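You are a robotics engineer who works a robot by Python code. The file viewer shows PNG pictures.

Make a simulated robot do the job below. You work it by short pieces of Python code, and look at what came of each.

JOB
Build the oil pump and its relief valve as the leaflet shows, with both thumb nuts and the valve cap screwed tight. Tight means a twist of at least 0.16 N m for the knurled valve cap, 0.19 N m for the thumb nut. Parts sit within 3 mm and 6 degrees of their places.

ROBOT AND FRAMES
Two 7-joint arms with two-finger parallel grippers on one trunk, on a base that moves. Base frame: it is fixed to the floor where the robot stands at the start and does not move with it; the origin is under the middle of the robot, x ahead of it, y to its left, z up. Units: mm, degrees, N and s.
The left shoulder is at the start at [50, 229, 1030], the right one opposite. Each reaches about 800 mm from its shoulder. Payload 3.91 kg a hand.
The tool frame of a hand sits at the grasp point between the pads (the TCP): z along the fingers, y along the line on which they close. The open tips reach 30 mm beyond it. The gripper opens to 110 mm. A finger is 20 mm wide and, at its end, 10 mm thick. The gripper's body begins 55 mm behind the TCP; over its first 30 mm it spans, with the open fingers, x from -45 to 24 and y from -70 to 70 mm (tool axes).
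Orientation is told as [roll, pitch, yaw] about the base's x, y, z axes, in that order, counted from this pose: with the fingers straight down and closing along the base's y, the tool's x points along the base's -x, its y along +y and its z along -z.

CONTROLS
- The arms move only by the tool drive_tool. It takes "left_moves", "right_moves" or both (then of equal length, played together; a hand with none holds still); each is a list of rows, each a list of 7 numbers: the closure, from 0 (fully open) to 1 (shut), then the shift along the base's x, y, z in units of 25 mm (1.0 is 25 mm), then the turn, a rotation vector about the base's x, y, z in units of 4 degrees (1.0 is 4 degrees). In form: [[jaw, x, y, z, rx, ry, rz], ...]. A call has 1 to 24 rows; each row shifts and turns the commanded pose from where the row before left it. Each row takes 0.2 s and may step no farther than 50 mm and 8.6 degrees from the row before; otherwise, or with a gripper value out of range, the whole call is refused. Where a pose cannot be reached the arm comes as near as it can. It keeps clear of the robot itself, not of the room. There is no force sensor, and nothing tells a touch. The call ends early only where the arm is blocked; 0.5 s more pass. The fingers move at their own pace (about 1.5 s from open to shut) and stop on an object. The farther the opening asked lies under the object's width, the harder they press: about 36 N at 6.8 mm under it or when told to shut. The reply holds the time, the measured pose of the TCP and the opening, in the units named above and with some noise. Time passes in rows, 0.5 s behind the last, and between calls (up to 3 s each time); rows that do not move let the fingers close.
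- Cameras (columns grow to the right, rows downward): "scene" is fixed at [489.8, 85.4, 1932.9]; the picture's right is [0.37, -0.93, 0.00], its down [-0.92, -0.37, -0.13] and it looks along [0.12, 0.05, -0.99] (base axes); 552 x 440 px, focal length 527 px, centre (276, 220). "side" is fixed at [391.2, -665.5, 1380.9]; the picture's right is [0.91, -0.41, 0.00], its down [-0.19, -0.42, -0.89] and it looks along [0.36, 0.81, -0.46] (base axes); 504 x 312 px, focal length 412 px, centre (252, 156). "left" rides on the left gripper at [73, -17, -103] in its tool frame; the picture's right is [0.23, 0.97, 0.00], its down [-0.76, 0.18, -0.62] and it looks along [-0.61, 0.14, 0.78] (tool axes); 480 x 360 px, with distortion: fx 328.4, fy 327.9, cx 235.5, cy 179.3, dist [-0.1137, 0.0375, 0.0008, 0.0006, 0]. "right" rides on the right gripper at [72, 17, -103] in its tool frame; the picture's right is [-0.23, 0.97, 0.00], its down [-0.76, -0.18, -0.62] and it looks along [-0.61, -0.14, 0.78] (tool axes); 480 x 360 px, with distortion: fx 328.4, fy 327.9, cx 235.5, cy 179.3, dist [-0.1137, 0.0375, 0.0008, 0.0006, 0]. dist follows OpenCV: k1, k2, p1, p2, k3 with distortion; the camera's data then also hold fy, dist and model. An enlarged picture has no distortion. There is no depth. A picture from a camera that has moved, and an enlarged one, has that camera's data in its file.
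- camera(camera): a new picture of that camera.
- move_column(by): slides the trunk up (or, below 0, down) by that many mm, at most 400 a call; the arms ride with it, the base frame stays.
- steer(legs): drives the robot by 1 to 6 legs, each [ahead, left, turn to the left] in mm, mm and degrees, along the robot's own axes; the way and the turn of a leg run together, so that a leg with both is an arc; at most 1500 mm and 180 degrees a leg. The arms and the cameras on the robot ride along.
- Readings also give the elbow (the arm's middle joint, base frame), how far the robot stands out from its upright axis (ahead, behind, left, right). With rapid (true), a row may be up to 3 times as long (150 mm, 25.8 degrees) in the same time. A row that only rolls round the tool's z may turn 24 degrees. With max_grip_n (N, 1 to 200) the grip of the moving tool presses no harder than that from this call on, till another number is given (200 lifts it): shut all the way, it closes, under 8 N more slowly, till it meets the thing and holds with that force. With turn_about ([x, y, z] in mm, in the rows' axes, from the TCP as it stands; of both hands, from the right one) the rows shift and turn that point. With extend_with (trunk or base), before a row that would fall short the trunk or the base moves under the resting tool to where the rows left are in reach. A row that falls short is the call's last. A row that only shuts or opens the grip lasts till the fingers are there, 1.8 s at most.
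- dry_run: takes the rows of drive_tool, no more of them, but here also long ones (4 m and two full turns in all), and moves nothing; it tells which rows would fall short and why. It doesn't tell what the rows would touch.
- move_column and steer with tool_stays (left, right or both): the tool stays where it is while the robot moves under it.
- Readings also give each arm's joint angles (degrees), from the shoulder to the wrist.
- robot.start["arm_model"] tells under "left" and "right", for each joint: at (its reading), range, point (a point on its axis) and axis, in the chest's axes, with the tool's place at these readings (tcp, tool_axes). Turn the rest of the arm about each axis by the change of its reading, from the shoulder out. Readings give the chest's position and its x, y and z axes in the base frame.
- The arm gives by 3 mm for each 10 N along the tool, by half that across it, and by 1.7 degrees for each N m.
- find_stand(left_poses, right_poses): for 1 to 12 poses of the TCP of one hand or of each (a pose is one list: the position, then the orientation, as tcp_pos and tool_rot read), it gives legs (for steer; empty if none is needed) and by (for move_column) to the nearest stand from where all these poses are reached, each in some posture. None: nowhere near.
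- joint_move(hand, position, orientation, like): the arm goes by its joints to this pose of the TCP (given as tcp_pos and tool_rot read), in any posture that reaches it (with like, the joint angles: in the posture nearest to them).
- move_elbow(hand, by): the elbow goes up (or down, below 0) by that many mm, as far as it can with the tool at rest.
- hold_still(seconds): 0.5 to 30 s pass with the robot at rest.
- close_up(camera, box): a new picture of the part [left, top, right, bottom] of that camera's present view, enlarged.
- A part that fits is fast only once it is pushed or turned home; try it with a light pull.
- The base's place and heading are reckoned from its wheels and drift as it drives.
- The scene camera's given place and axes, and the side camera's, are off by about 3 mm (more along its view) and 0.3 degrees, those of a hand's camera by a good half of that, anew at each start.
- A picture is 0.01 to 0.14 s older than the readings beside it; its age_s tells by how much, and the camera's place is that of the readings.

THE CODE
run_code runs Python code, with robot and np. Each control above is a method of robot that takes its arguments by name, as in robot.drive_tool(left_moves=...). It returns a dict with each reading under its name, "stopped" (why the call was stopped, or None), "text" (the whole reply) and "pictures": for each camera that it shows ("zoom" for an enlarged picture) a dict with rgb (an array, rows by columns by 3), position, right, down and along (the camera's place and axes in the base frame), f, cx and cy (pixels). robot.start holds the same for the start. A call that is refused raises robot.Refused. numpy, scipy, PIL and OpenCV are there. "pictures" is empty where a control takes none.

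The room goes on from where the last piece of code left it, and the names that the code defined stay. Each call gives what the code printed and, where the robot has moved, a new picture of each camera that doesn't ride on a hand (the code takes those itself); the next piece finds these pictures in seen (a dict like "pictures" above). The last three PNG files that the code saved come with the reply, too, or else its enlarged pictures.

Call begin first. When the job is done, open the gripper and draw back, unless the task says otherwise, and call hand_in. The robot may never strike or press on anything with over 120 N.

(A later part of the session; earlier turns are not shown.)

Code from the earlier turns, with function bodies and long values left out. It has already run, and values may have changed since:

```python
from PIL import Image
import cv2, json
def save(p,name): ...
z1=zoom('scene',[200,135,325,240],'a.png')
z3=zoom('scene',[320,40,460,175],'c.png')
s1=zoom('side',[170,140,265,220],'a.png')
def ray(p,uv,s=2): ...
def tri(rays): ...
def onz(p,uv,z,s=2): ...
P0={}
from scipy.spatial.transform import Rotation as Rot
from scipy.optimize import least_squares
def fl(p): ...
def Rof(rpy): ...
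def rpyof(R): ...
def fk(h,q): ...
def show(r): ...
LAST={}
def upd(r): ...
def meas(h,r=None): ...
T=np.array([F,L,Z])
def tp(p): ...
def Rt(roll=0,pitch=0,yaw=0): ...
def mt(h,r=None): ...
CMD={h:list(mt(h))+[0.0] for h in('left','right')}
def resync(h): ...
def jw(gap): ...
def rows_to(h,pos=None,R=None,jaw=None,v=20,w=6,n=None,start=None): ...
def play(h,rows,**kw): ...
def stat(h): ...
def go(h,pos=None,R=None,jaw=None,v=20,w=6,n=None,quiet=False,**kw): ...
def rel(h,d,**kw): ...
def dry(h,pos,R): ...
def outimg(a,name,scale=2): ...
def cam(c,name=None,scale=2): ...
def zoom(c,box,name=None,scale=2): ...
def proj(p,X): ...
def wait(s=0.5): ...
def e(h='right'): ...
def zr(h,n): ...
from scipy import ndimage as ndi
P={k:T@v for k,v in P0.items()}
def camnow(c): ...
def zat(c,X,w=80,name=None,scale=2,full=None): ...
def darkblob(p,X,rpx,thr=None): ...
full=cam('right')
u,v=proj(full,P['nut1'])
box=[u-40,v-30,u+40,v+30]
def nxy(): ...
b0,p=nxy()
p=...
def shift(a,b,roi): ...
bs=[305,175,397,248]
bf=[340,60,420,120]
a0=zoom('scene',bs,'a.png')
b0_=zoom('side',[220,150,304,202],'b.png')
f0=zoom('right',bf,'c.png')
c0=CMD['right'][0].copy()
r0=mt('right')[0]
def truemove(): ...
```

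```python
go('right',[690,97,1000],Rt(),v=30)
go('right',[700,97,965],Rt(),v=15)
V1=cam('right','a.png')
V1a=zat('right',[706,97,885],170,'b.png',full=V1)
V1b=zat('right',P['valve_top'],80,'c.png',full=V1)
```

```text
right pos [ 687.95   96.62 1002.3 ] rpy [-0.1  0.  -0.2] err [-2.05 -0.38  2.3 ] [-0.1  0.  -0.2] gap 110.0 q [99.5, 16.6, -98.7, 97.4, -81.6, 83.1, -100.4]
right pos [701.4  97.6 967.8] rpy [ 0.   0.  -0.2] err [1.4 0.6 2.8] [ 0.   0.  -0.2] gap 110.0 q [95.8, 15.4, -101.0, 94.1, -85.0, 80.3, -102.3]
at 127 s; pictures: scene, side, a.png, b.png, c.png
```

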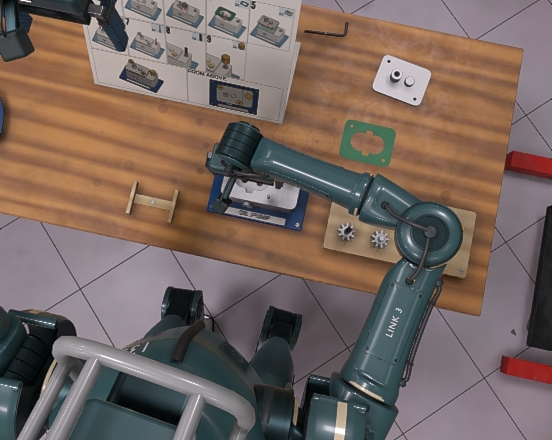

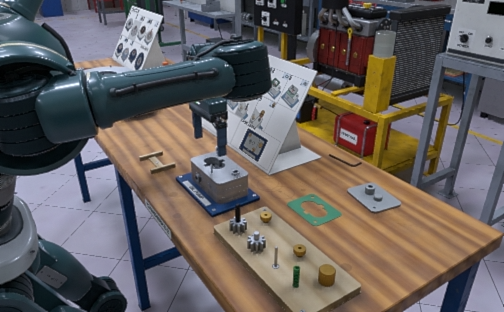

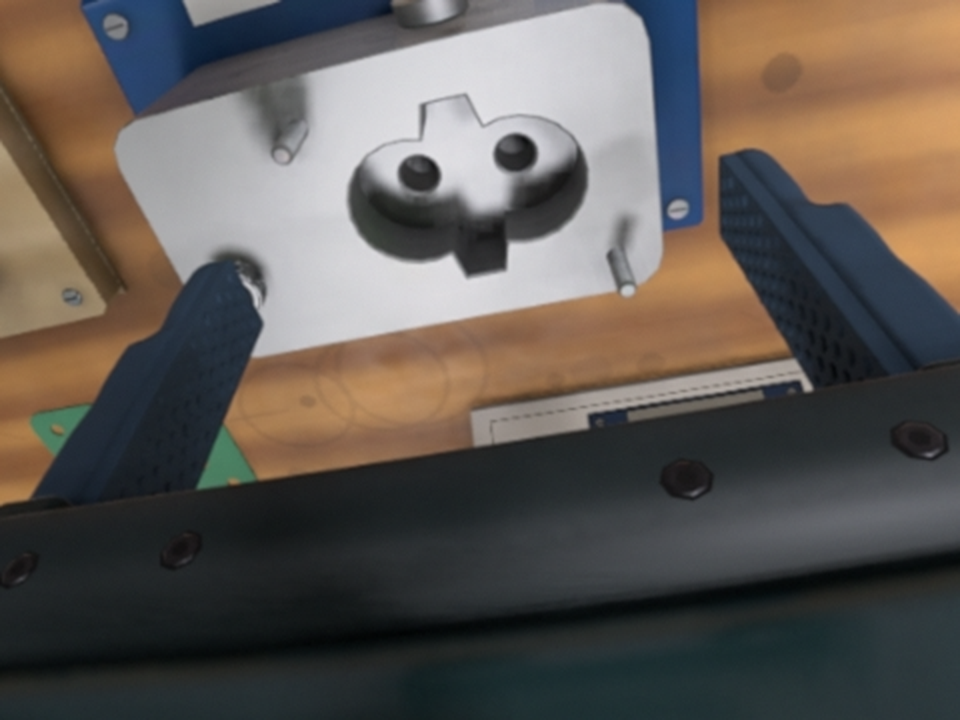

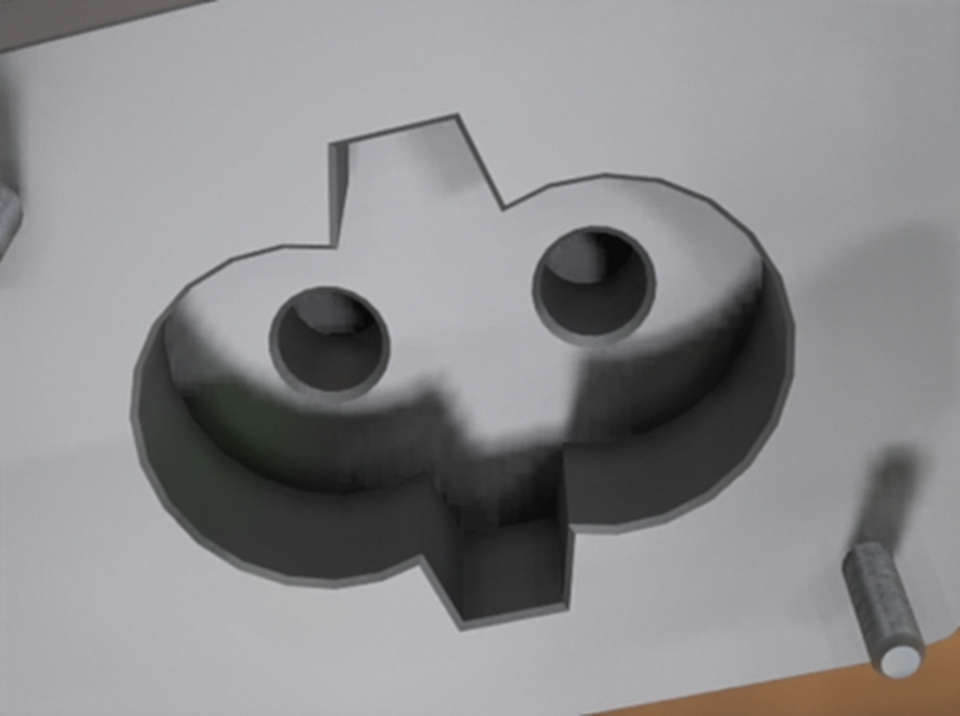

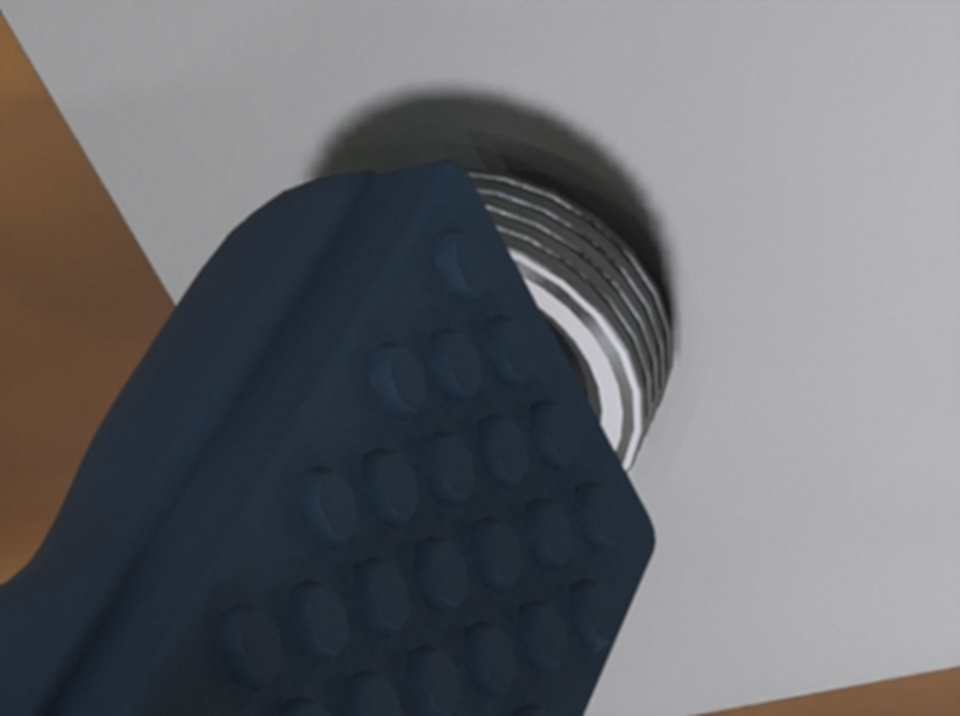

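```python
def go(h,pos=None,R=None,jaw=None,v=20,w=6,n=None,quiet=False,rest=2,**kw):
    rows=rows_to(h,pos,R,jaw,v,w,n); rows+= [[rows[-1][0],0,0,0,0,0,0]]*rest
    r=play(h,rows,**kw)
    if not quiet: stat(h)
    return r
def circ(C,r,n=72,a0=0,a1=360):
    a=np.radians(np.linspace(a0,a1,n,endpoint=False)); return np.array(C,float)+r*np.stack([np.cos(a),np.sin(a),0*a],1)
def backz(p,uv,z):
    uv=np.atleast_2d(uv); x=(uv[:,0]-p['cx'])/p['f'];y=(uv[:,1]-p['cy'])/p.get('fy',p['f'])
    if p.get('dist') is not None:
        xy=cv2.undistortPoints(np.stack([x,y],1)[:,None],np.eye(3),np.array(p['dist'],float))[:,0];x,y=xy.T
    d=p['along']+x[:,None]*p['right']+y[:,None]*p['down']
    return p['position']+d*((z-p['position'][2])/d[:,2])[:,None]
def gray(p,ch=None):
    a=p['rgb'].astype(float); g=a.mean(2) if ch is None else a@np.array(ch,float)
    return ndi.gaussian_filter(g,0.7)
def samp(g,uv): return ndi.map_coordinates(g,[uv[...,1],uv[...,0]],order=1,mode='nearest')
def hough(p,C,r,pol,S=3,ch=None,step=0.2,a0=0,a1=360):
    g=gray(p,ch);best=(-1e9,None);dr=max(0.25,1.2*np.linalg.norm(np.array(C)-p['position'])/p['f'])
    o=proj(p,circ(C,r+dr,60,a0,a1));i=proj(p,circ(C,r-dr,60,a0,a1));c=proj(p,C)
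    for dx in np.arange(-S,S+.01,step):
        for dy in np.arange(-S,S+.01,step):
            s=proj(p,np.array(C)+[dx,dy,0])-c
            d=(samp(g,o+s)-samp(g,i+s)); d=np.abs(d) if pol==0 else d*pol
            sc=np.mean(np.clip(d,-40,40))
            if sc>best[0]: best=(sc,np.array(C)+[dx,dy,0])
    return best[1],best[0]
def fitc(p,C,r,pol,S=3,ch=None,band=0.5,fixr=False,a0=0,a1=360):
    # pol=+1: brighter outside
    C=np.array(C,float)
    sc=0
    if S>0: C,sc=hough(p,C,r,pol,S,ch,a0=a0,a1=a1)
    g=gray(p,ch)
    for it in range(2):
        rs=np.linspace(r-band,r+band,25)
        prof=np.stack([samp(g,proj(p,circ(C,q,72,a0,a1))) for q in rs],1)
        d=np.gradient(prof,axis=1); d=np.abs(d) if pol==0 else d*pol
        k=d.argmax(1);w=d.max(1);ok=(k>0)&(k<24)&(w>0.25*np.median(w))
        a=np.radians(np.linspace(a0,a1,72,endpoint=False));pts=C[:2]+rs[k][:,None]*np.stack([np.cos(a),np.sin(a)],1);pts=pts[ok]
        if len(pts)<8: return None
        f=lambda x:np.linalg.norm(pts-x[:2],axis=1)-(r if fixr else x[2])
        s=least_squares(f,np.r_[C[:2],r],loss='cauchy',f_scale=0.08);C=np.r_[s.x[:2],C[2]];r=r if fixr else s.x[2]
    return dict(C=C,r=r,uv=proj(p,C),inl=float(np.sum(np.abs(f(s.x))<0.15)/72),sc=sc)
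def draw(p,curves=(),points=(),name='a.png',scale=2,gamma=1.0):
    a=p['rgb']
    if gamma!=1: a=(255*(a/255.)**gamma).astype(np.uint8)
    im=cv2.resize(a,None,fx=scale,fy=scale,interpolation=cv2.INTER_CUBIC)
    cols=[(255,0,0),(0,255,0),(0,160,255),(255,255,0),(255,0,255),(0,255,255)]
    for i,c in enumerate(curves):
        for u in np.atleast_2d((proj(p,c)+0.5)*scale-0.5): cv2.circle(im,(int(round(u[0])),int(round(u[1]))),1,cols[i%6],-1)
    for i,c in enumerate(points):
        u=(proj(p,c)+0.5)*scale-0.5; cv2.drawMarker(im,(int(round(u[0])),int(round(u[1]))),cols[i%6],cv2.MARKER_CROSS,14,1)
    if name: Image.fromarray(im).save(name)
    return im
z1t,s1t=tp(z1),tp(s1)
for nm,u,v in [('holeD',(404,376),(594,286)),('holeI',(531,403),(330,343)),('c1',(466,251),(566,608)),('c2',(515,262),(462,628)),('c3',(411,479),(458,114)),('c4',(464,490),(330,144))]:
    X,er=tri([ray(z1t,u),ray(V1a,v)]);P[nm]=X;print(nm,X,er)
cs=[]
for nm,r,pol in [('holeD',7.3,1),('holeI',7.3,1),('studA_top',1.7,-1)]:
    f=fitc(V1a,P[nm],r,pol,band=0.6);print(nm,f);cs.append(circ(f['C'],f['r']))
draw(V1a,cs)
```

```text
holeD [702.17 111.23 879.72] [0.36, 0.36]
holeI [703.14  80.22 875.55] [0.01, 0.01]
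c1 [732.1  101.53 895.44] [0.53, 0.53]
c2 [731.79  89.43 895.78] [0.54, 0.54]
c3 [674.28 102.31 902.34] [0.3, 0.3]
c4 [675.01  89.73 898.9 ] [0.37, 0.37]
holeD {'C': array([702.07, 110.81, 879.72]), 'r': np.float64(6.804070220851279), 'uv': array([296.55, 143.6 ]), 'inl': 0.9027777777777778, 'sc': np.float64(16.93932194238889)}
holeI {'C': array([703.33,  80.01, 875.55]), 'r': np.float64(6.950345448401936), 'uv': array([164.35, 172.44]), 'inl': 0.8194444444444444, 'sc': np.float64(27.58935546928208)}
studA_top {'C': array([738.62, 135.66, 908.75]), 'r': np.float64(2.0223925400695193), 'uv': array([449.93, 330.61]), 'inl': 1.0, 'sc': np.float64(29.966585578194017)}
at 127 s; pictures: a.png
```

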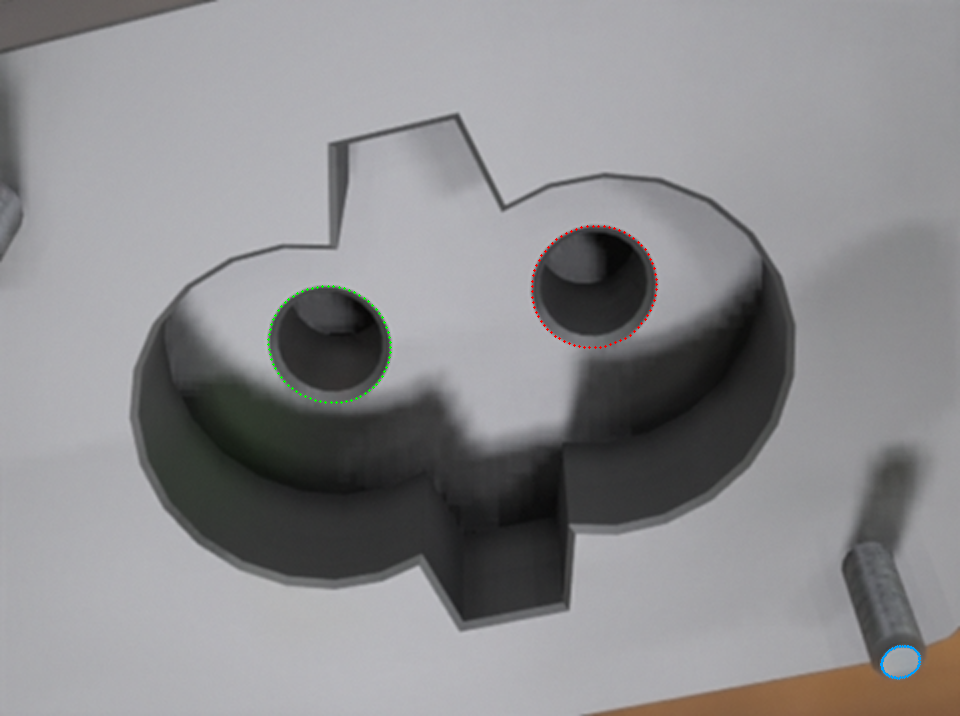

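```python
VIEWS=[]
def survey(h,targets,w=120):
    full=cam(h); v=dict(h=h,full=full,cmd=(CMD[h][0].copy(),CMD[h][1].copy()),z={})
    for nm,X in targets.items():
        u=proj(full,X)
        if 5<u[0]<475 and 5<u[1]<215: v['z'][nm]=zat(h,X,w,full=full)
    VIEWS.append(v); return v
def yawto(h,yaw,pos=None,cur=None,**kw):
    # turn about the vertical by the given route (no wrap-around)
    cur=YAW[h]; n=max(1,int(np.ceil(abs(yaw-cur)/60))); p0=CMD[h][0].copy(); pos=p0 if pos is None else np.array(pos,float)
    rows=[];st=list(CMD[h])
    for i in range(1,n+1):
        pp=p0+(pos-p0)*i/n;RR=Rot.from_euler('z',(yaw-cur)*i/n,degrees=True).as_matrix()@CMD[h][1]
        rows+=rows_to(h,pp,RR,start=st,v=kw.get('v',20),w=kw.get('w',8));st=[pp,RR,st[2]]
    play(h,rows+zr(h,2));YAW[h]=yaw
    if not kw.get('quiet'): stat(h)
YAW={'right':0.}
P['holeD']=np.array([705,112.,868]);P['holeI']=np.array([705,81.,868])
TG={k:P[k] for k in('studA_top','studB_top','valve_top','holeD','holeI')}
for yaw,pos in [(0,[700,75,975]),(50,[700,80,975]),(-50,[700,80,975]),(-100,[705,75,975]),(-140,[705,80,975]),(-180,[705,80,975]),(-230,[705,80,975])]:
    yawto('right',yaw,pos); survey('right',TG)
im=np.vstack([np.hstack([v['full']['rgb'][:240] for v in VIEWS[i:i+2]]) for i in (0,2,4)]); outimg(im,'a.png',1)
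```

```text
right pos [699.83  76.36 975.  ] rpy [ 0.   0.  -0.2] err [-0.17  1.36  0.  ] [ 0.   0.  -0.2] gap 110.0 q [96.8, 19.3, -100.6, 97.1, -84.6, 81.0, -103.2]
right pos [700.5   79.69 976.2 ] rpy [ 0.1  0.  50.2] err [ 0.5  -0.31  1.2 ] [0.06 0.08 0.2 ] gap 110.0 q [96.2, 18.7, -99.5, 96.6, -84.9, 81.9, -153.5]
right pos [702.    80.76 978.1 ] rpy [ -0.1  -0.1 -50.2] err [2.   0.76 3.1 ] [-0.14  0.01 -0.2 ] gap 110.0 q [98.3, 18.2, -102.0, 96.4, -83.0, 80.0, -53.3]
right pos [706.25  75.88 977.  ] rpy [ -0.3   0.  -99.9] err [1.25 0.88 2.  ] [0.05 0.3  0.1 ] gap 110.0 q [100.3, 18.6, -104.3, 96.0, -81.1, 78.2, -5.0]
right pos [705.78  79.71 977.4 ] rpy [  -0.2    0.  -140. ] err [ 0.78 -0.29  2.4 ] [ 0.15  0.13 -0.  ] gap 110.0 q [101.5, 17.2, -106.3, 95.3, -79.7, 76.3, 35.0]
right pos [705.12  81.25 976.8 ] rpy [  -0.1    0.  -179.9] err [0.12 1.25 1.8 ] [0.1 0.  0.1] gap 110.0 q [102.9, 16.8, -107.9, 95.4, -78.6, 75.0, 75.0]
right pos [705.34  80.7  975.3 ] rpy [ -0.1  -0.  130. ] err [0.34 0.7  0.3 ] [ 0.06 -0.08 -0.  ] gap 110.0 q [105.5, 15.9, -111.4, 95.6, -76.2, 72.0, 124.5]
at 140 s; pictures: scene, side, a.png
```

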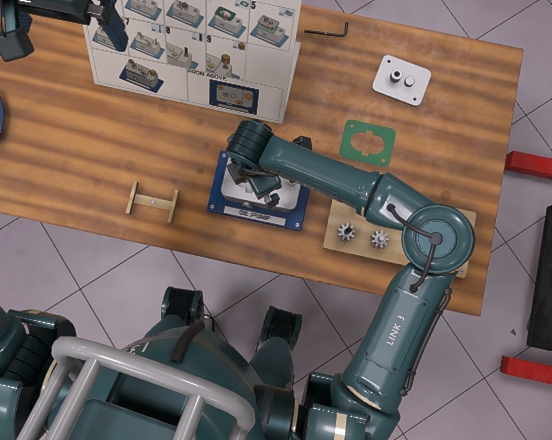

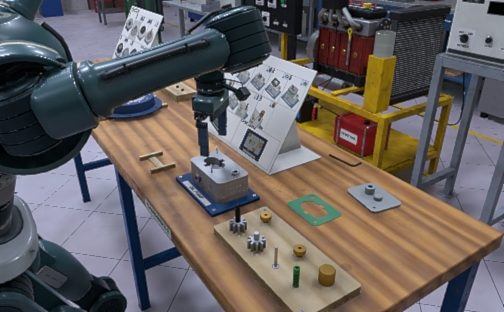

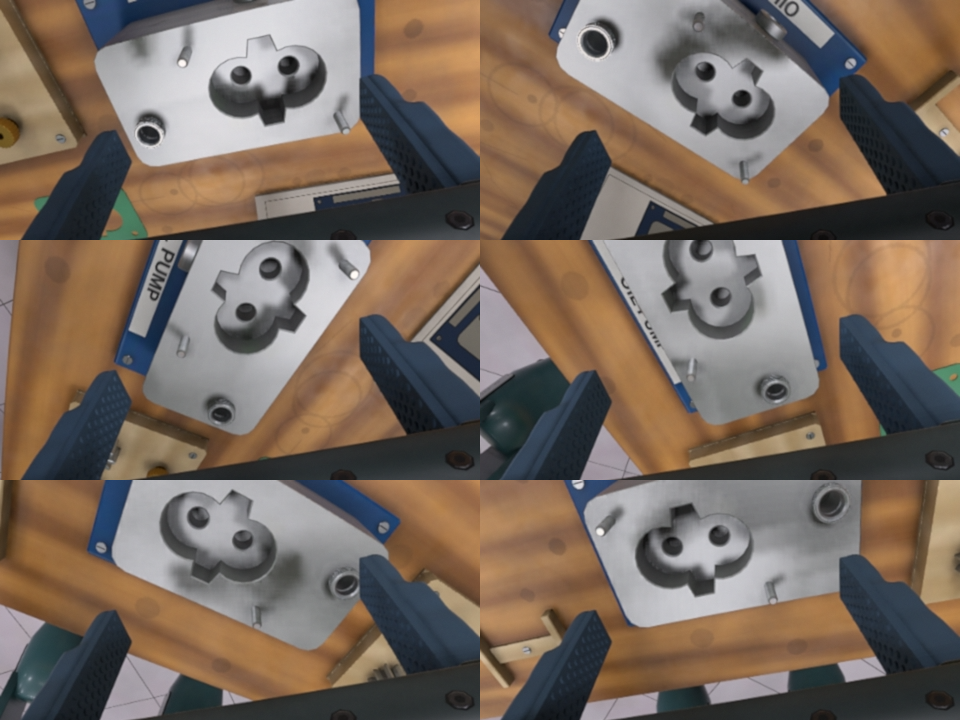

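```python
SPEC={'studA_top':(2.0,-1),'studB_top':(2.0,-1),'holeD':(7.2,1),'holeI':(7.2,1),'valve_top':(7.0,1)}
def crop(p,C,curves,half=14,size=160):
    im=draw(p,curves,name=None,scale=3);u=(proj(p,C)+.5)*3;hp=half*p['f']/np.linalg.norm(C-p['position'])*3
    M=np.array([[size/2/hp,0,size/2-u[0]*size/2/hp],[0,size/2/hp,size/2-u[1]*size/2/hp]])
    return cv2.warpAffine(im,M,(size,size),flags=cv2.INTER_AREA)
rowsim=[]
for i,v in enumerate(VIEWS):
    v['obs']={};row=[]
    for nm,(r,pol) in SPEC.items():
        if nm not in v['z']: row.append(np.zeros((160,160,3),np.uint8));continue
        p=v['z'][nm];f=fitc(p,P[nm],r,pol,S=5,band=0.6)
        if f is None: row.append(np.zeros((160,160,3),np.uint8));continue
        v['obs'][nm]=f;print(i,nm,f['C'],round(f['r'],2),round(f['inl'],2),round(f['sc']))
        row.append(crop(p,f['C'],[circ(f['C'],f['r'])],half=6 if 'stud' in nm else 12))
    rowsim.append(np.vstack(row))
outimg(np.hstack(rowsim),'a.png',1)
```

```text
0 studA_top [739.03 136.97 908.75] 2.01 1.0 36
0 studB_top [677.34  54.68 909.04] 2.02 1.0 40
0 holeD [707.27 111.72 868.  ] 7.22 0.86 33
0 holeI [706.9   79.94 868.  ] 7.21 0.79 33
0 valve_top [720.09  15.82 896.85] 6.89 0.69 34
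1 studA_top [739.02 134.71 908.75] 1.99 0.88 31
1 studB_top [677.57  52.57 909.04] 1.99 1.0 30
1 holeD [707.56 108.77 868.  ] 7.2 0.99 37
1 holeI [707.23  77.06 868.  ] 7.2 0.88 35
1 valve_top [720.3   13.   896.85] 7.01 0.51 33
2 studA_top [739.83 137.91 908.75] 2.03 1.0 40
2 studB_top [678.16  55.68 909.04] 1.97 1.0 24
2 holeD [708.59 113.41 868.  ] 7.23 0.96 38
2 holeI [708.27  81.65 868.  ] 7.22 0.82 30
2 valve_top [721.59  17.57 896.85] 6.81 0.69 27
3 studB_top [679.05  56.12 909.04] 1.98 1.0 28
3 holeD [710.12 113.54 868.  ] 7.21 0.83 30
3 holeI [709.83  81.86 868.  ] 7.21 0.79 27
3 valve_top [723.18  17.95 896.85] 6.81 0.72 29
4 studB_top [680.28  52.32 909.04] 1.99 0.88 24
4 holeD [711.19 110.08 868.  ] 6.89 0.22 8
4 holeI [710.86  78.54 868.  ] 6.99 0.17 6
4 valve_top [724.91  13.69 896.85] 7.04 0.57 13
5 studA_top [739.48 136.67 908.75] 2.02 1.0 40
5 studB_top [678.06  54.06 909.04] 2.01 1.0 39
5 holeD [709.87 110.8  868.  ] 7.24 0.85 32
5 holeI [709.56  78.97 868.  ] 7.24 1.0 36
5 valve_top [722.85  14.65 896.85] 6.78 0.76 24
6 studA_top [740.61 133.98 908.75] 2.0 1.0 35
6 studB_top [679.09  51.49 909.04] 2.03 1.0 40
6 holeD [710.37 107.46 868.  ] 7.21 1.0 36
6 holeI [710.05  75.7  868.  ] 7.23 1.0 31
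at 140 s; pictures: a.png
```

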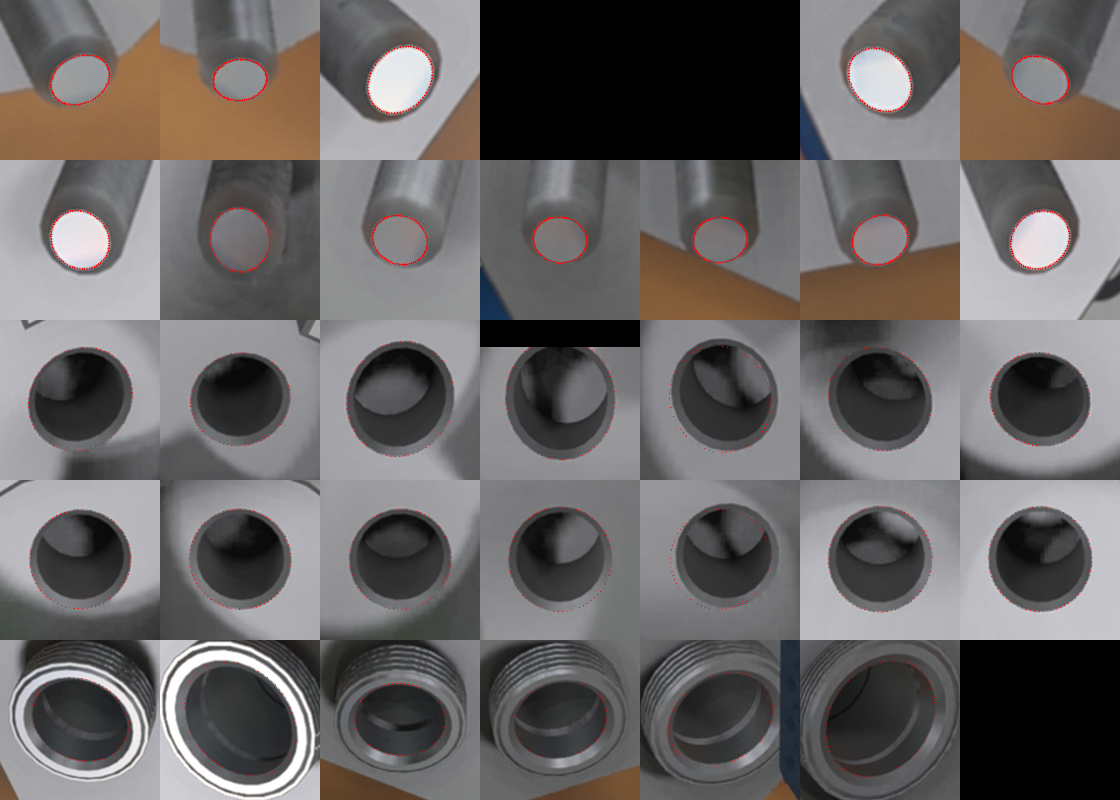

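```python
for k,X in dict(studA_top=[739.5,136.5,908.75],studB_top=[678.3,54,909],holeD=[709,111,868],holeI=[708.7,79.3,868],valve_top=[722,15,896]).items(): P[k]=np.array(X,float)
SPEC['valve_top']=(6.8,1)
for i,v in enumerate(VIEWS):
    v['obs']={}
    for nm,(r,pol) in SPEC.items():
        if nm not in v['z']: continue
        p=v['z'][nm];f=fitc(p,P[nm],r,pol,S=5,band=0.4)
        if f is None or f['inl']<0.55: print('drop',i,nm);continue
        v['obs'][nm]=f
def camT(p):
    return np.array([p['right'],p['down'],p['along']]).T
# nominal hand-eye from data
HE={}
def he_nominal(h,views):
    Rs=[];ts=[]
    for v in views:
        p=v['full'];tpos,tR=p['tool'];Rs.append(Rot.from_matrix(tR.T@camT(p)));ts.append(tR.T@(p['position']-tpos))
    Rm=Rot.concatenate(Rs).mean();print('rot scatter',np.degrees((Rot.concatenate(Rs)*Rm.inv()).as_rotvec()).std(0),'t',np.mean(ts,0),np.std(ts,0))
    return Rm.as_matrix(),np.mean(ts,0)
Rn,tn=he_nominal('right',VIEWS);print(Rn.T)
def rv2R(v): return Rot.from_rotvec(np.radians(v)).as_matrix()
def BA(views,names,Rn,tn,fix=()):
    nv=len(views);nl=len(names)
    def unpack(x): return x[:3],x[3:6],x[6:9],x[9:9+3*nl].reshape(nl,3),x[9+3*nl:].reshape(nv,6)
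    def res(x,detail=False):
        dt,dr,off,Lm,dv=unpack(x);out=[dt/2,dr/0.2,off/5];pix=[]
        for v,d in zip(views,dv):
            tpos,tR=v['full']['tool'];pos=v['cmd'][0]+d[:3];R=rv2R(d[3:])@tR
            out+=[d[:3]/0.7,(pos+off-tpos)/0.9,d[3:]/0.08]
            Rc=R@rv2R(dr)@Rn;c=pos+R@(tn+dt)
            for nm,f in v['obs'].items():
                if nm not in names: continue
                p=v['z'][nm];X=Rc.T@(Lm[names.index(nm)]-c)
                er=(X[:2]/X[2]*p['f']+[p['cx'],p['cy']]-f['uv']);pix.append(er);out.append(er/f.get('sig',0.4))
        for nm in fix: out.append((Lm[names.index(nm)]-P[nm])/0.01)
        return (np.array(pix) if detail else np.concatenate(out))
    x0=np.r_[np.zeros(9),np.concatenate([P[n] for n in names]),np.zeros(6*nv)]
    s=least_squares(res,x0,loss='soft_l1');dt,dr,off,Lm,dv=unpack(s.x)
    cov=np.linalg.inv(s.jac.T@s.jac);sd=np.sqrt(np.diag(cov))
    print('dt',dt,sd[:3],'dr',dr,sd[3:6],'off',off,'pix rms',res(s.x,True).std(0))
    for n,X in zip(names,Lm): print(n,X)
    print(dv)
    return rv2R(dr)@Rn,tn+dt,dict(zip(names,Lm)),dv
Rhe,the,LM,dv=BA(VIEWS,list(SPEC),Rn,np.array([72,17,-103.]))
print(the)
for a,b in [('studA_top','studB_top'),('holeD','holeI'),('holeD','valve_top')]: print(a,b,LM[a]-LM[b],np.linalg.norm((LM[a]-LM[b])[:2]))
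```

```text
rot scatter [0.06 0.07 0.05] t [  72.74   16.7  -103.19] [1.17 1.25 0.63]
[[-0.23  0.97 -0.  ]
 [-0.76 -0.18 -0.62]
 [-0.61 -0.14  0.78]]
dt [ 0.21 -0.13  0.01] [1.87 0.58 2.  ] dr [ 0.13 -0.18  0.  ] [0.06 0.08 0.2 ] off [0.67 0.68 1.5 ] pix rms [0.09 0.09]
studA_top [740.02 134.53 906.84]
studB_top [678.33  51.83 906.76]
holeD [709.35 109.31 863.2 ]
holeI [709.05  77.03 863.18]
valve_top [722.65  11.77 892.41]
[[ 0.12  0.63 -0.9  -0.01 -0.03  0.02]
 [ 0.18 -0.73 -0.28 -0.   -0.04  0.04]
 [ 0.11  0.01  0.6   0.04  0.06 -0.02]
 [ 0.02 -0.07  0.59 -0.02 -0.01 -0.03]
 [ 0.35  0.11 -0.08  0.02 -0.01  0.  ]
 [-0.24  0.35  0.32 -0.02  0.01 -0.01]
 [-0.68 -0.34 -0.31  0.01  0.03  0.  ]]
[  72.21   16.87 -102.99]
studA_top studB_top [61.69 82.7   0.09] 103.17430137413125
holeD holeI [ 0.3  32.28  0.02] 32.2857047734326
holeD valve_top [-13.3   97.54 -29.21] 98.44713814647803
at 140 s; pictures: none, as the robot has not moved
```

```python
for k in LM: P[k]=LM[k].copy()
TG={k:P[k] for k in SPEC}
def detect(v,S=5):
    v['obs']={}
    for nm,(r,pol) in SPEC.items():
        if nm not in v['z']: continue
        p=v['z'][nm];f=fitc(p,P[nm],r,pol,S=S,band=0.4)
        if f is None or f['inl']<0.55: print('drop',nm);continue
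        v['obs'][nm]=f
for yaw,pos in [(-180,[760,80,1040]),(-90,[700,160,1030]),(0,[620,80,1060]),(0,[640,110,1000]),(0,[690,60,950]),(20,[660,0,1030]),(0,[705,110,960])]:
    yawto('right',yaw,pos); v=survey('right',TG,w=100); detect(v,6)
Rhe,the,LM,dv=BA(VIEWS,list(SPEC),Rn,np.array([72,17,-103.]))
for a,b in [('studA_top','studB_top'),('holeD','holeI'),('holeD','valve_top')]: print(a,b,LM[a]-LM[b],np.linalg.norm((LM[a]-LM[b])[:2]))
outimg(v['full']['rgb'],'a.png',1)
```

```text
right pos [ 759.72   81.44 1040.8 ] rpy [   0.    -0.1 -179.7] err [-0.28  1.44  0.8 ] [-0.   0.1  0.3] gap 110.0 q [105.5, 13.8, -102.9, 80.3, -73.4, 83.9, 63.4]
right pos [ 701.14  160.82 1033.2 ] rpy [  0.1  -0.2 -89.8] err [1.14 0.82 3.2 ] [-0.2 -0.1  0.2] gap 110.0 q [101.8, 4.3, -96.3, 83.7, -77.9, 86.2, -12.1]
drop studB_top
right pos [ 618.9    81.12 1063.  ] rpy [-0.1 -0.1  0.2] err [-1.1   1.12  3.  ] [-0.1 -0.1  0.2] gap 110.0 q [102.3, 21.7, -88.4, 112.4, -77.2, 91.4, -89.3]
right pos [ 638.68  109.93 1002.2 ] rpy [ 0.  -0.1  0.1] err [-1.32 -0.07  2.2 ] [ 0.  -0.1  0.1] gap 110.0 q [96.1, 15.9, -93.6, 106.2, -85.0, 86.6, -90.3]
right pos [688.09  61.51 951.9 ] rpy [ 0.1 -0.1  0.1] err [-1.91  1.51  1.9 ] [ 0.1 -0.1  0.1] gap 110.0 q [91.1, 22.9, -97.8, 101.3, -90.5, 82.6, -101.8]
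right pos [ 660.58    0.75 1031.  ] rpy [ 0.3  0.3 20.3] err [0.58 0.75 1.  ] [0.18 0.38 0.3 ] gap 110.0 q [98.9, 35.7, -92.5, 113.3, -82.0, 89.5, -123.0]
right pos [705.2  108.11 964.1 ] rpy [-0.2 -0.1  0.2] err [ 0.2  -1.89  4.1 ] [-0.2 -0.1  0.2] gap 110.0 q [91.3, 13.6, -96.6, 91.6, -88.9, 83.9, -102.5]
drop studB_top
drop valve_top
dt [-0.8  -0.29  0.03] [0.47 0.39 2.  ] dr [ 0.15 -0.21  0.11] [0.04 0.06 0.18] off [0.2  0.67 1.9 ] pix rms [0.09 0.09]
studA_top [739.83 133.65 909.68]
studB_top [679.1   52.58 909.6 ]
holeD [709.66 108.95 866.87]
holeI [709.31  77.27 866.87]
valve_top [722.54  13.21 895.57]
[[ 0.81  0.95 -1.2   0.01 -0.03  0.02]
 [ 0.73 -0.27 -0.63  0.   -0.04  0.05]
 [ 0.75  0.02  0.29  0.06  0.05 -0.02]
 [ 0.36 -0.06  0.26 -0.02 -0.02 -0.04]
 [ 0.53  0.09 -0.39  0.01 -0.01 -0.01]
 [-0.16  0.47 -0.01 -0.03  0.01 -0.02]
 [-0.54  0.   -0.62  0.    0.04 -0.01]
 [-0.15  0.23 -0.88  0.03 -0.01  0.03]
 [ 1.1  -0.05  0.72 -0.03 -0.04  0.12]
 [-0.86 -0.34  0.56  0.01  0.   -0.03]
 [-1.33 -1.    0.84 -0.03  0.02  0.  ]
 [-1.49  0.58  0.09 -0.08  0.02 -0.  ]
 [ 0.17  0.17 -0.23  0.02 -0.07 -0.04]
 [-0.74 -1.87  1.22 -0.    0.03 -0.02]]
studA_top studB_top [60.72 81.07  0.08] 101.29271535414678
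holeD holeI [ 0.35 31.69  0.01] 31.688670233346738
holeD valve_top [-12.88  95.74 -28.7 ] 96.60591774361971
at 154 s; pictures: scene, side, a.png
```

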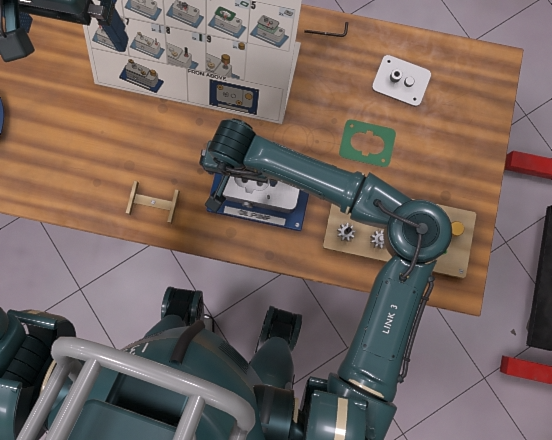

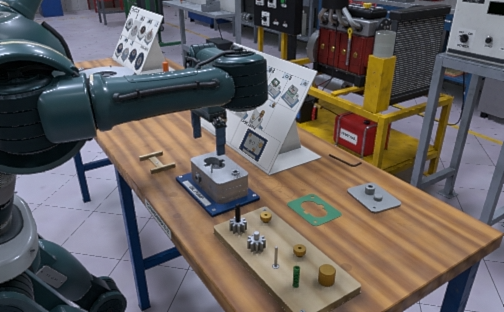

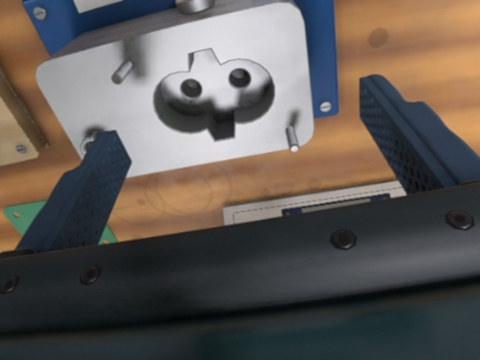

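```python
for nm,pp in [('scene',z1t)]:
    a=fitc(pp,T@P0['studA_top'],2.0,-1,S=2,band=0.7);b=fitc(pp,T@P0['studB_top'],2.0,-1,S=2,band=0.7);print(a['C'],b['C'],np.linalg.norm((a['C']-b['C'])[:2]))
z3t=tp(z3)
a=fitc(z3t,T@P0['gask_h1'],3.7,0,S=2,band=0.9,ch=[1,-1,0]);b=fitc(z3t,T@P0['gask_h2'],3.7,0,S=2,band=0.9,ch=[1,-1,0]);print(a,b,np.linalg.norm((a['C']-b['C'])[:2]))
go('right',[680,-60,1010],Rt(),v=25)
stat('left');resync('left')
RL=rv2R([-80,0,0])@Rt(yaw=90)
st=list(CMD['left']);rows=[]
way=[([680,330,1200],Rt(yaw=30)),([680,300,1100],rv2R([-40,0,0])@Rt(yaw=70)),([700,280,1000],RL),([700,280,930],RL)]
for pp,RR in way:
    rows+=rows_to('left',pp,RR,start=st,v=49,w=8.5);st=[np.array(pp,float),RR,0.]
print(len(rows));print(robot.dry_run(left_moves=rows[:24])['text'])
```

```text
[735.38 138.59 908.75] [674.88  56.18 909.04] 102.2333067126797
{'C': array([880.92, -84.19, 819.34]), 'r': np.float64(3.433667015118821), 'uv': array([151.19, 279.36]), 'inl': 0.4722222222222222, 'sc': np.float64(40.0)} {'C': array([ 819.1 , -165.65,  819.71]), 'r': np.float64(3.5409588180016374), 'uv': array([253.85, 392.17]), 'inl': 0.5972222222222222, 'sc': np.float64(40.0)} 102.26046559857492
right pos [ 677.66  -60.15 1011.6 ] rpy [-0.2 -0.2  0.3] err [-2.34 -0.15  1.6 ] [-0.2 -0.2  0.3] gap 110.0 q [98.5, 45.1, -95.8, 113.3, -84.5, 87.9, -112.6]
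left pos [ 755.69  304.03 1352.3 ] rpy [-0.1 -0.1 -0.1] err [-0.35 -0.25 -0.8 ] [0. 0. 0.] gap 110.1 q [139.8, 19.1, -115.4, 49.5, -49.9, 115.5, -151.0]
19
every row is in reach
at 157 s; pictures: scene, side
```

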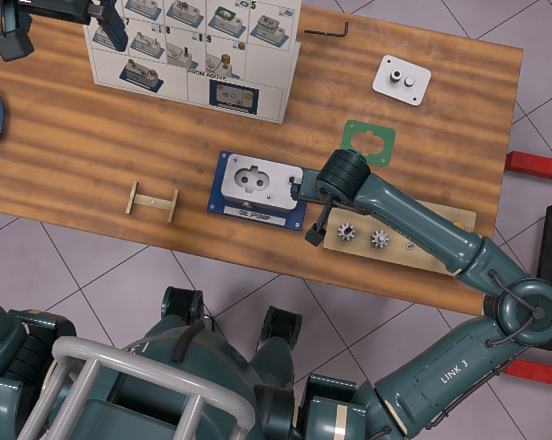

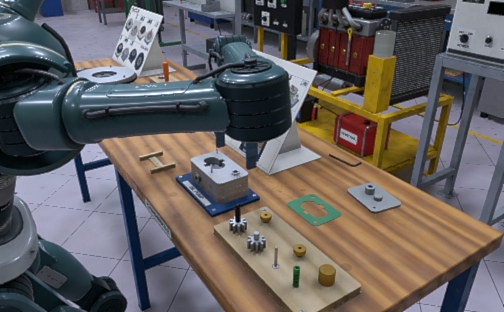

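```python
for pp,RR in way[:3]:
    go('left',pp,RR,v=25,w=6)
print(fl(np.array(LAST['left_elbow'])))
p=cam('left','a.png')
```

```text
left pos [ 678.    330.46 1196.7 ] rpy [ 0.   0.  30.1] err [-2.    0.46 -3.3 ] [-0.  -0.   0.1] gap 110.1 q [145.3, 43.5, -124.1, 101.4, -52.1, 91.7, -103.4]
left pos [ 681.04  301.04 1100.2 ] rpy [-15.8  37.5  64.6] err [1.04 1.04 0.2 ] [-0.24  0.3  -0.12] gap 110.1 q [128.1, 63.9, -124.0, 110.5, -41.1, 61.2, -78.8]
left pos [697.82 279.74 998.6 ] rpy [-0.3 80.2 89.9] err [-2.18 -0.26 -1.4 ] [-0.2  -0.05  0.2 ] gap 110.1 q [88.3, 64.5, -115.0, 98.3, 2.1, 54.0, -115.3]
[ 469.29  606.33 1165.9 ]
at 163 s; pictures: scene, side, a.png
```

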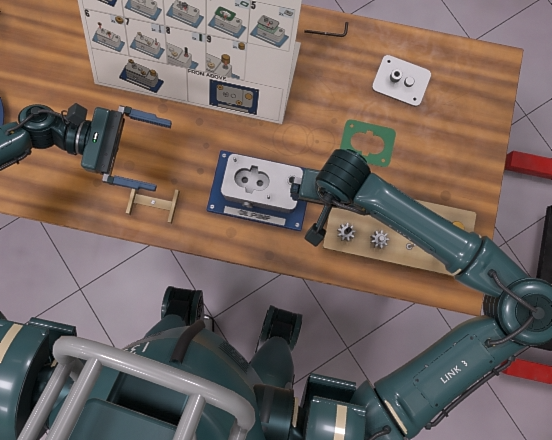

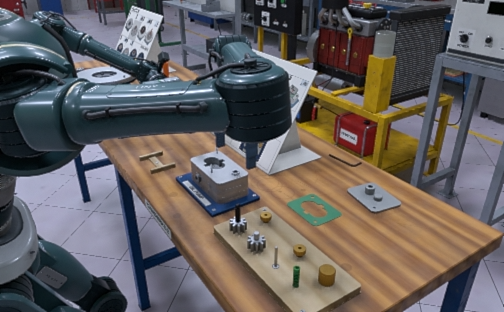

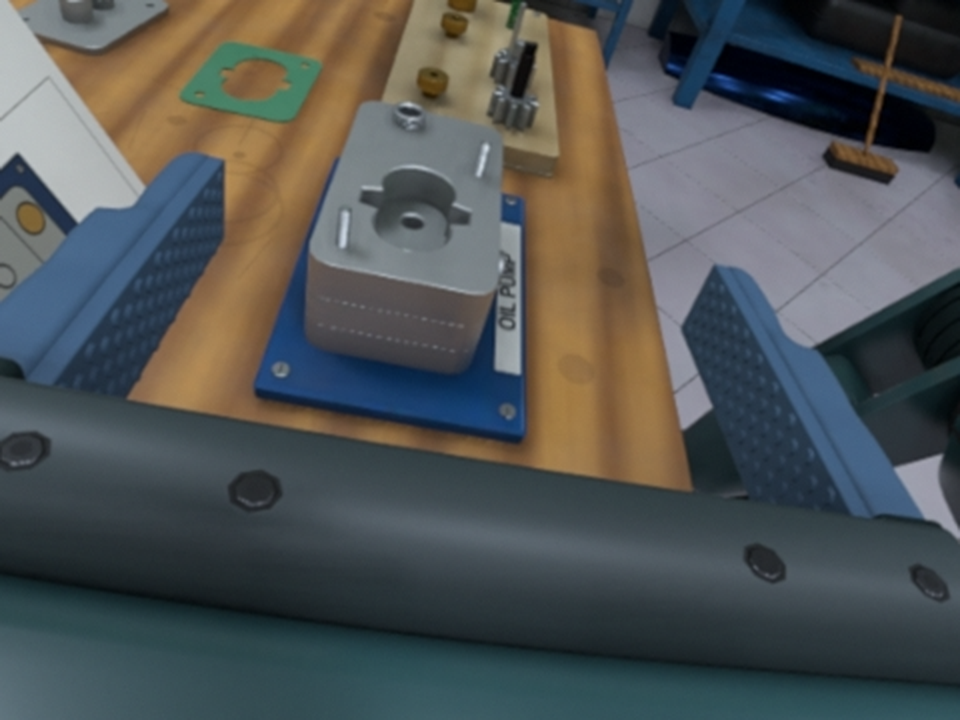

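```python
RL=rv2R([-90,0,0])@Rt(yaw=90)
go('left',[695,290,935],RL,v=12,w=4)
print(fl(np.array(LAST['left_elbow'])))
pl=cam('left','a.png')
q=zat('left',[706,97,895],150,'b.png',full=pl)
```

```text
left pos [695.99 289.89 935.2 ] rpy [-61.3  89.9  28.6] err [ 0.99 -0.11  0.2 ] [ 0.05 -0.09 -0.1 ] gap 110.1 q [72.6, 58.5, -112.0, 86.0, 12.5, 64.9, -131.9]
[ 484.06  591.15 1114.5 ]
at 165 s; pictures: scene, side, a.png, b.png
```

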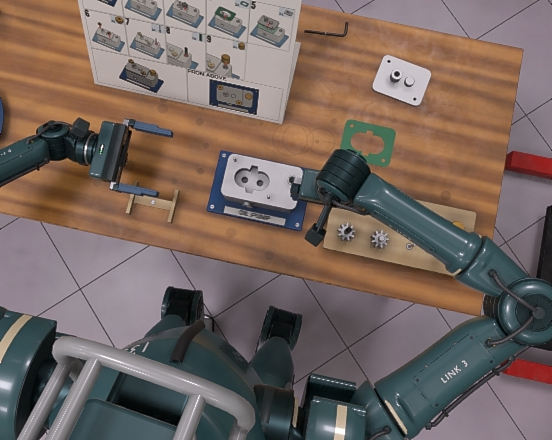

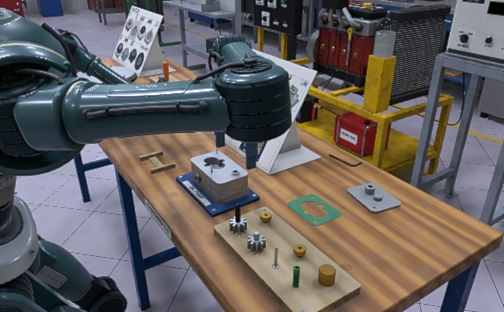

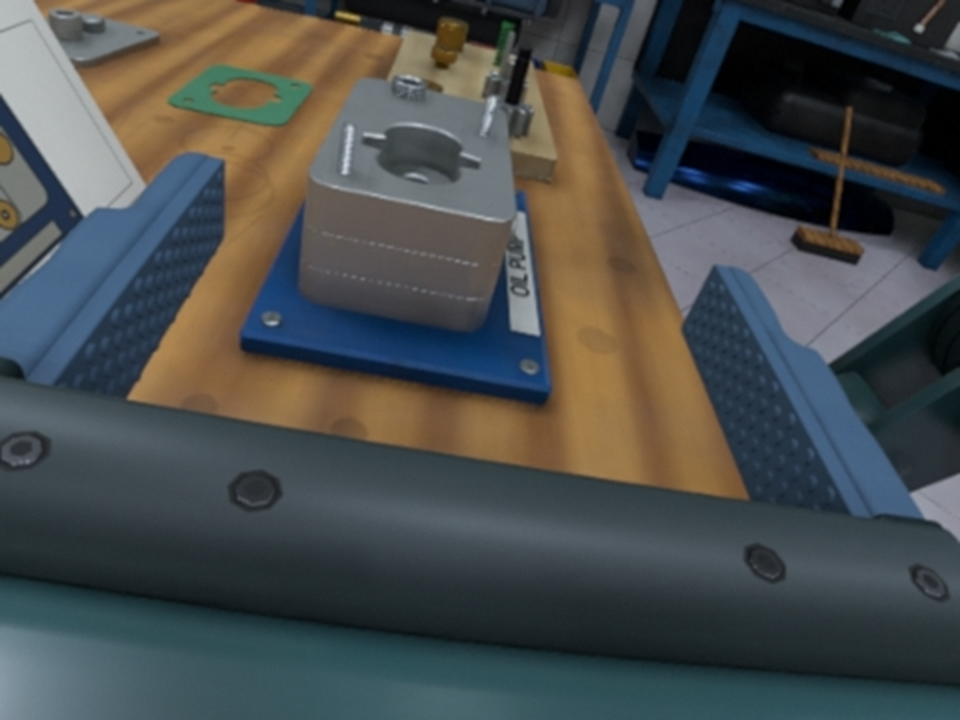

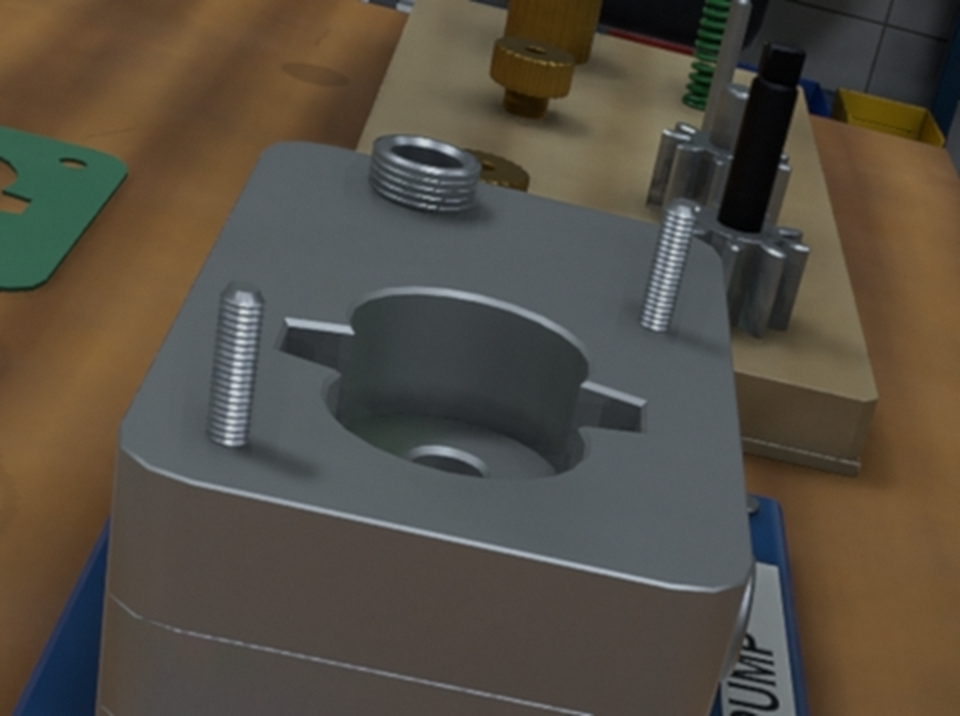

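```python
def BA2(views,names,Rn,tn):
    nv=len(views);nl=len(names)
    def unpack(x): return x[:3],x[3:6],x[6:9],x[9:9+3*nl].reshape(nl,3),x[9+3*nl:].reshape(nv,6)
    def res(x):
        dt,dr,off,Lm,dv=unpack(x);out=[dt/2,dr/0.2,off/5]
        for v,d in zip(views,dv):
            tpos,tR=v['full']['tool'];pos=v['cmd'][0]+d[:3];R=rv2R(d[3:])@tR
            out+=[d[:3]/0.8,(pos+off-tpos)/0.9,d[3:]/0.08]
            Rc=R@rv2R(dr)@Rn;c=pos+R@(tn+dt)
            for nm,f in v['obs'].items():
                p=v['z'][nm];X=Rc.T@(Lm[names.index(nm)]-c)
                out.append((X[:2]/X[2]*p['f']+[p['cx'],p['cy']]-f['uv'])/(0.2 if nm!='valve_top' else 0.5))
        out.append([(np.linalg.norm(Lm[0]-Lm[1])-102.1)/0.15])
        return np.concatenate(out)
    x0=np.r_[np.zeros(9),np.concatenate([P[n] for n in names]),np.zeros(6*nv)]
    s=least_squares(res,x0);dt,dr,off,Lm,dv=unpack(s.x)
    print('dt',dt,'dr',dr,'off',off,dv.std(0))
    for v,d in zip(views,dv): v['pose']=(v['cmd'][0]+d[:3],rv2R(d[3:])@v['full']['tool'][1])
    return rv2R(dr)@Rn,tn+dt,dict(zip(names,Lm)),off
Rhe,the,LM,OFF=BA2(VIEWS,list(SPEC),Rn,np.array([72,17,-103.]))
for k in LM: P[k]=LM[k].copy();print(k,P[k])
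def setpose(p,pos,R):
    q=dict(p);Rc=R@Rhe;q['position']=pos+R@the;q['right'],q['down'],q['along']=Rc.T;q['pose']=(pos,R);return q
def guess():
    p,R=mt('right');return 0.55*CMD['right'][0]+0.45*(p-OFF),R
def rcam(name=None,pose=None): return setpose(cam('right',name),*(pose or guess()))
def rz(X,w=100,full=None,name=None):
    full=full or rcam(); return setpose(zat('right',X,w,name,full=full),*full['pose'])
# pump top height and pocket radius from the stored views
for i in (0,2,5):
    v=VIEWS[i];p=setpose(v['z']['holeD'],*v['pose'])
    print(i,fitc(p,P['holeD'],7.2,1,S=0)['r'])
go('right',[648,-118,975],Rt(),v=20)
full=rcam('a.png');g1=rz([648,-118,870],120,full,'b.png')
```

```text
dt [-0.13 -0.27  0.01] dr [ 0.15 -0.21  0.09] off [0.15 0.57 1.92] [0.87 0.6  0.72 0.04 0.04 0.04]
studA_top [740.12 134.1  908.48]
studB_top [679.02  52.47 908.41]
holeD [709.77 109.23 865.38]
holeI [709.42  77.33 865.38]
valve_top [722.77  12.87 894.29]
0 7.2509221579117025
2 7.255919538491831
5 7.257525403661133
right pos [ 645.79 -117.24  975.3 ] rpy [-0.2 -0.2  0.3] err [-2.21  0.76  0.3 ] [-0.2 -0.2  0.3] gap 110.0 q [94.9, 58.1, -98.3, 122.0, -90.1, 85.2, -116.8]
at 166 s; pictures: scene, side, a.png, b.png
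```

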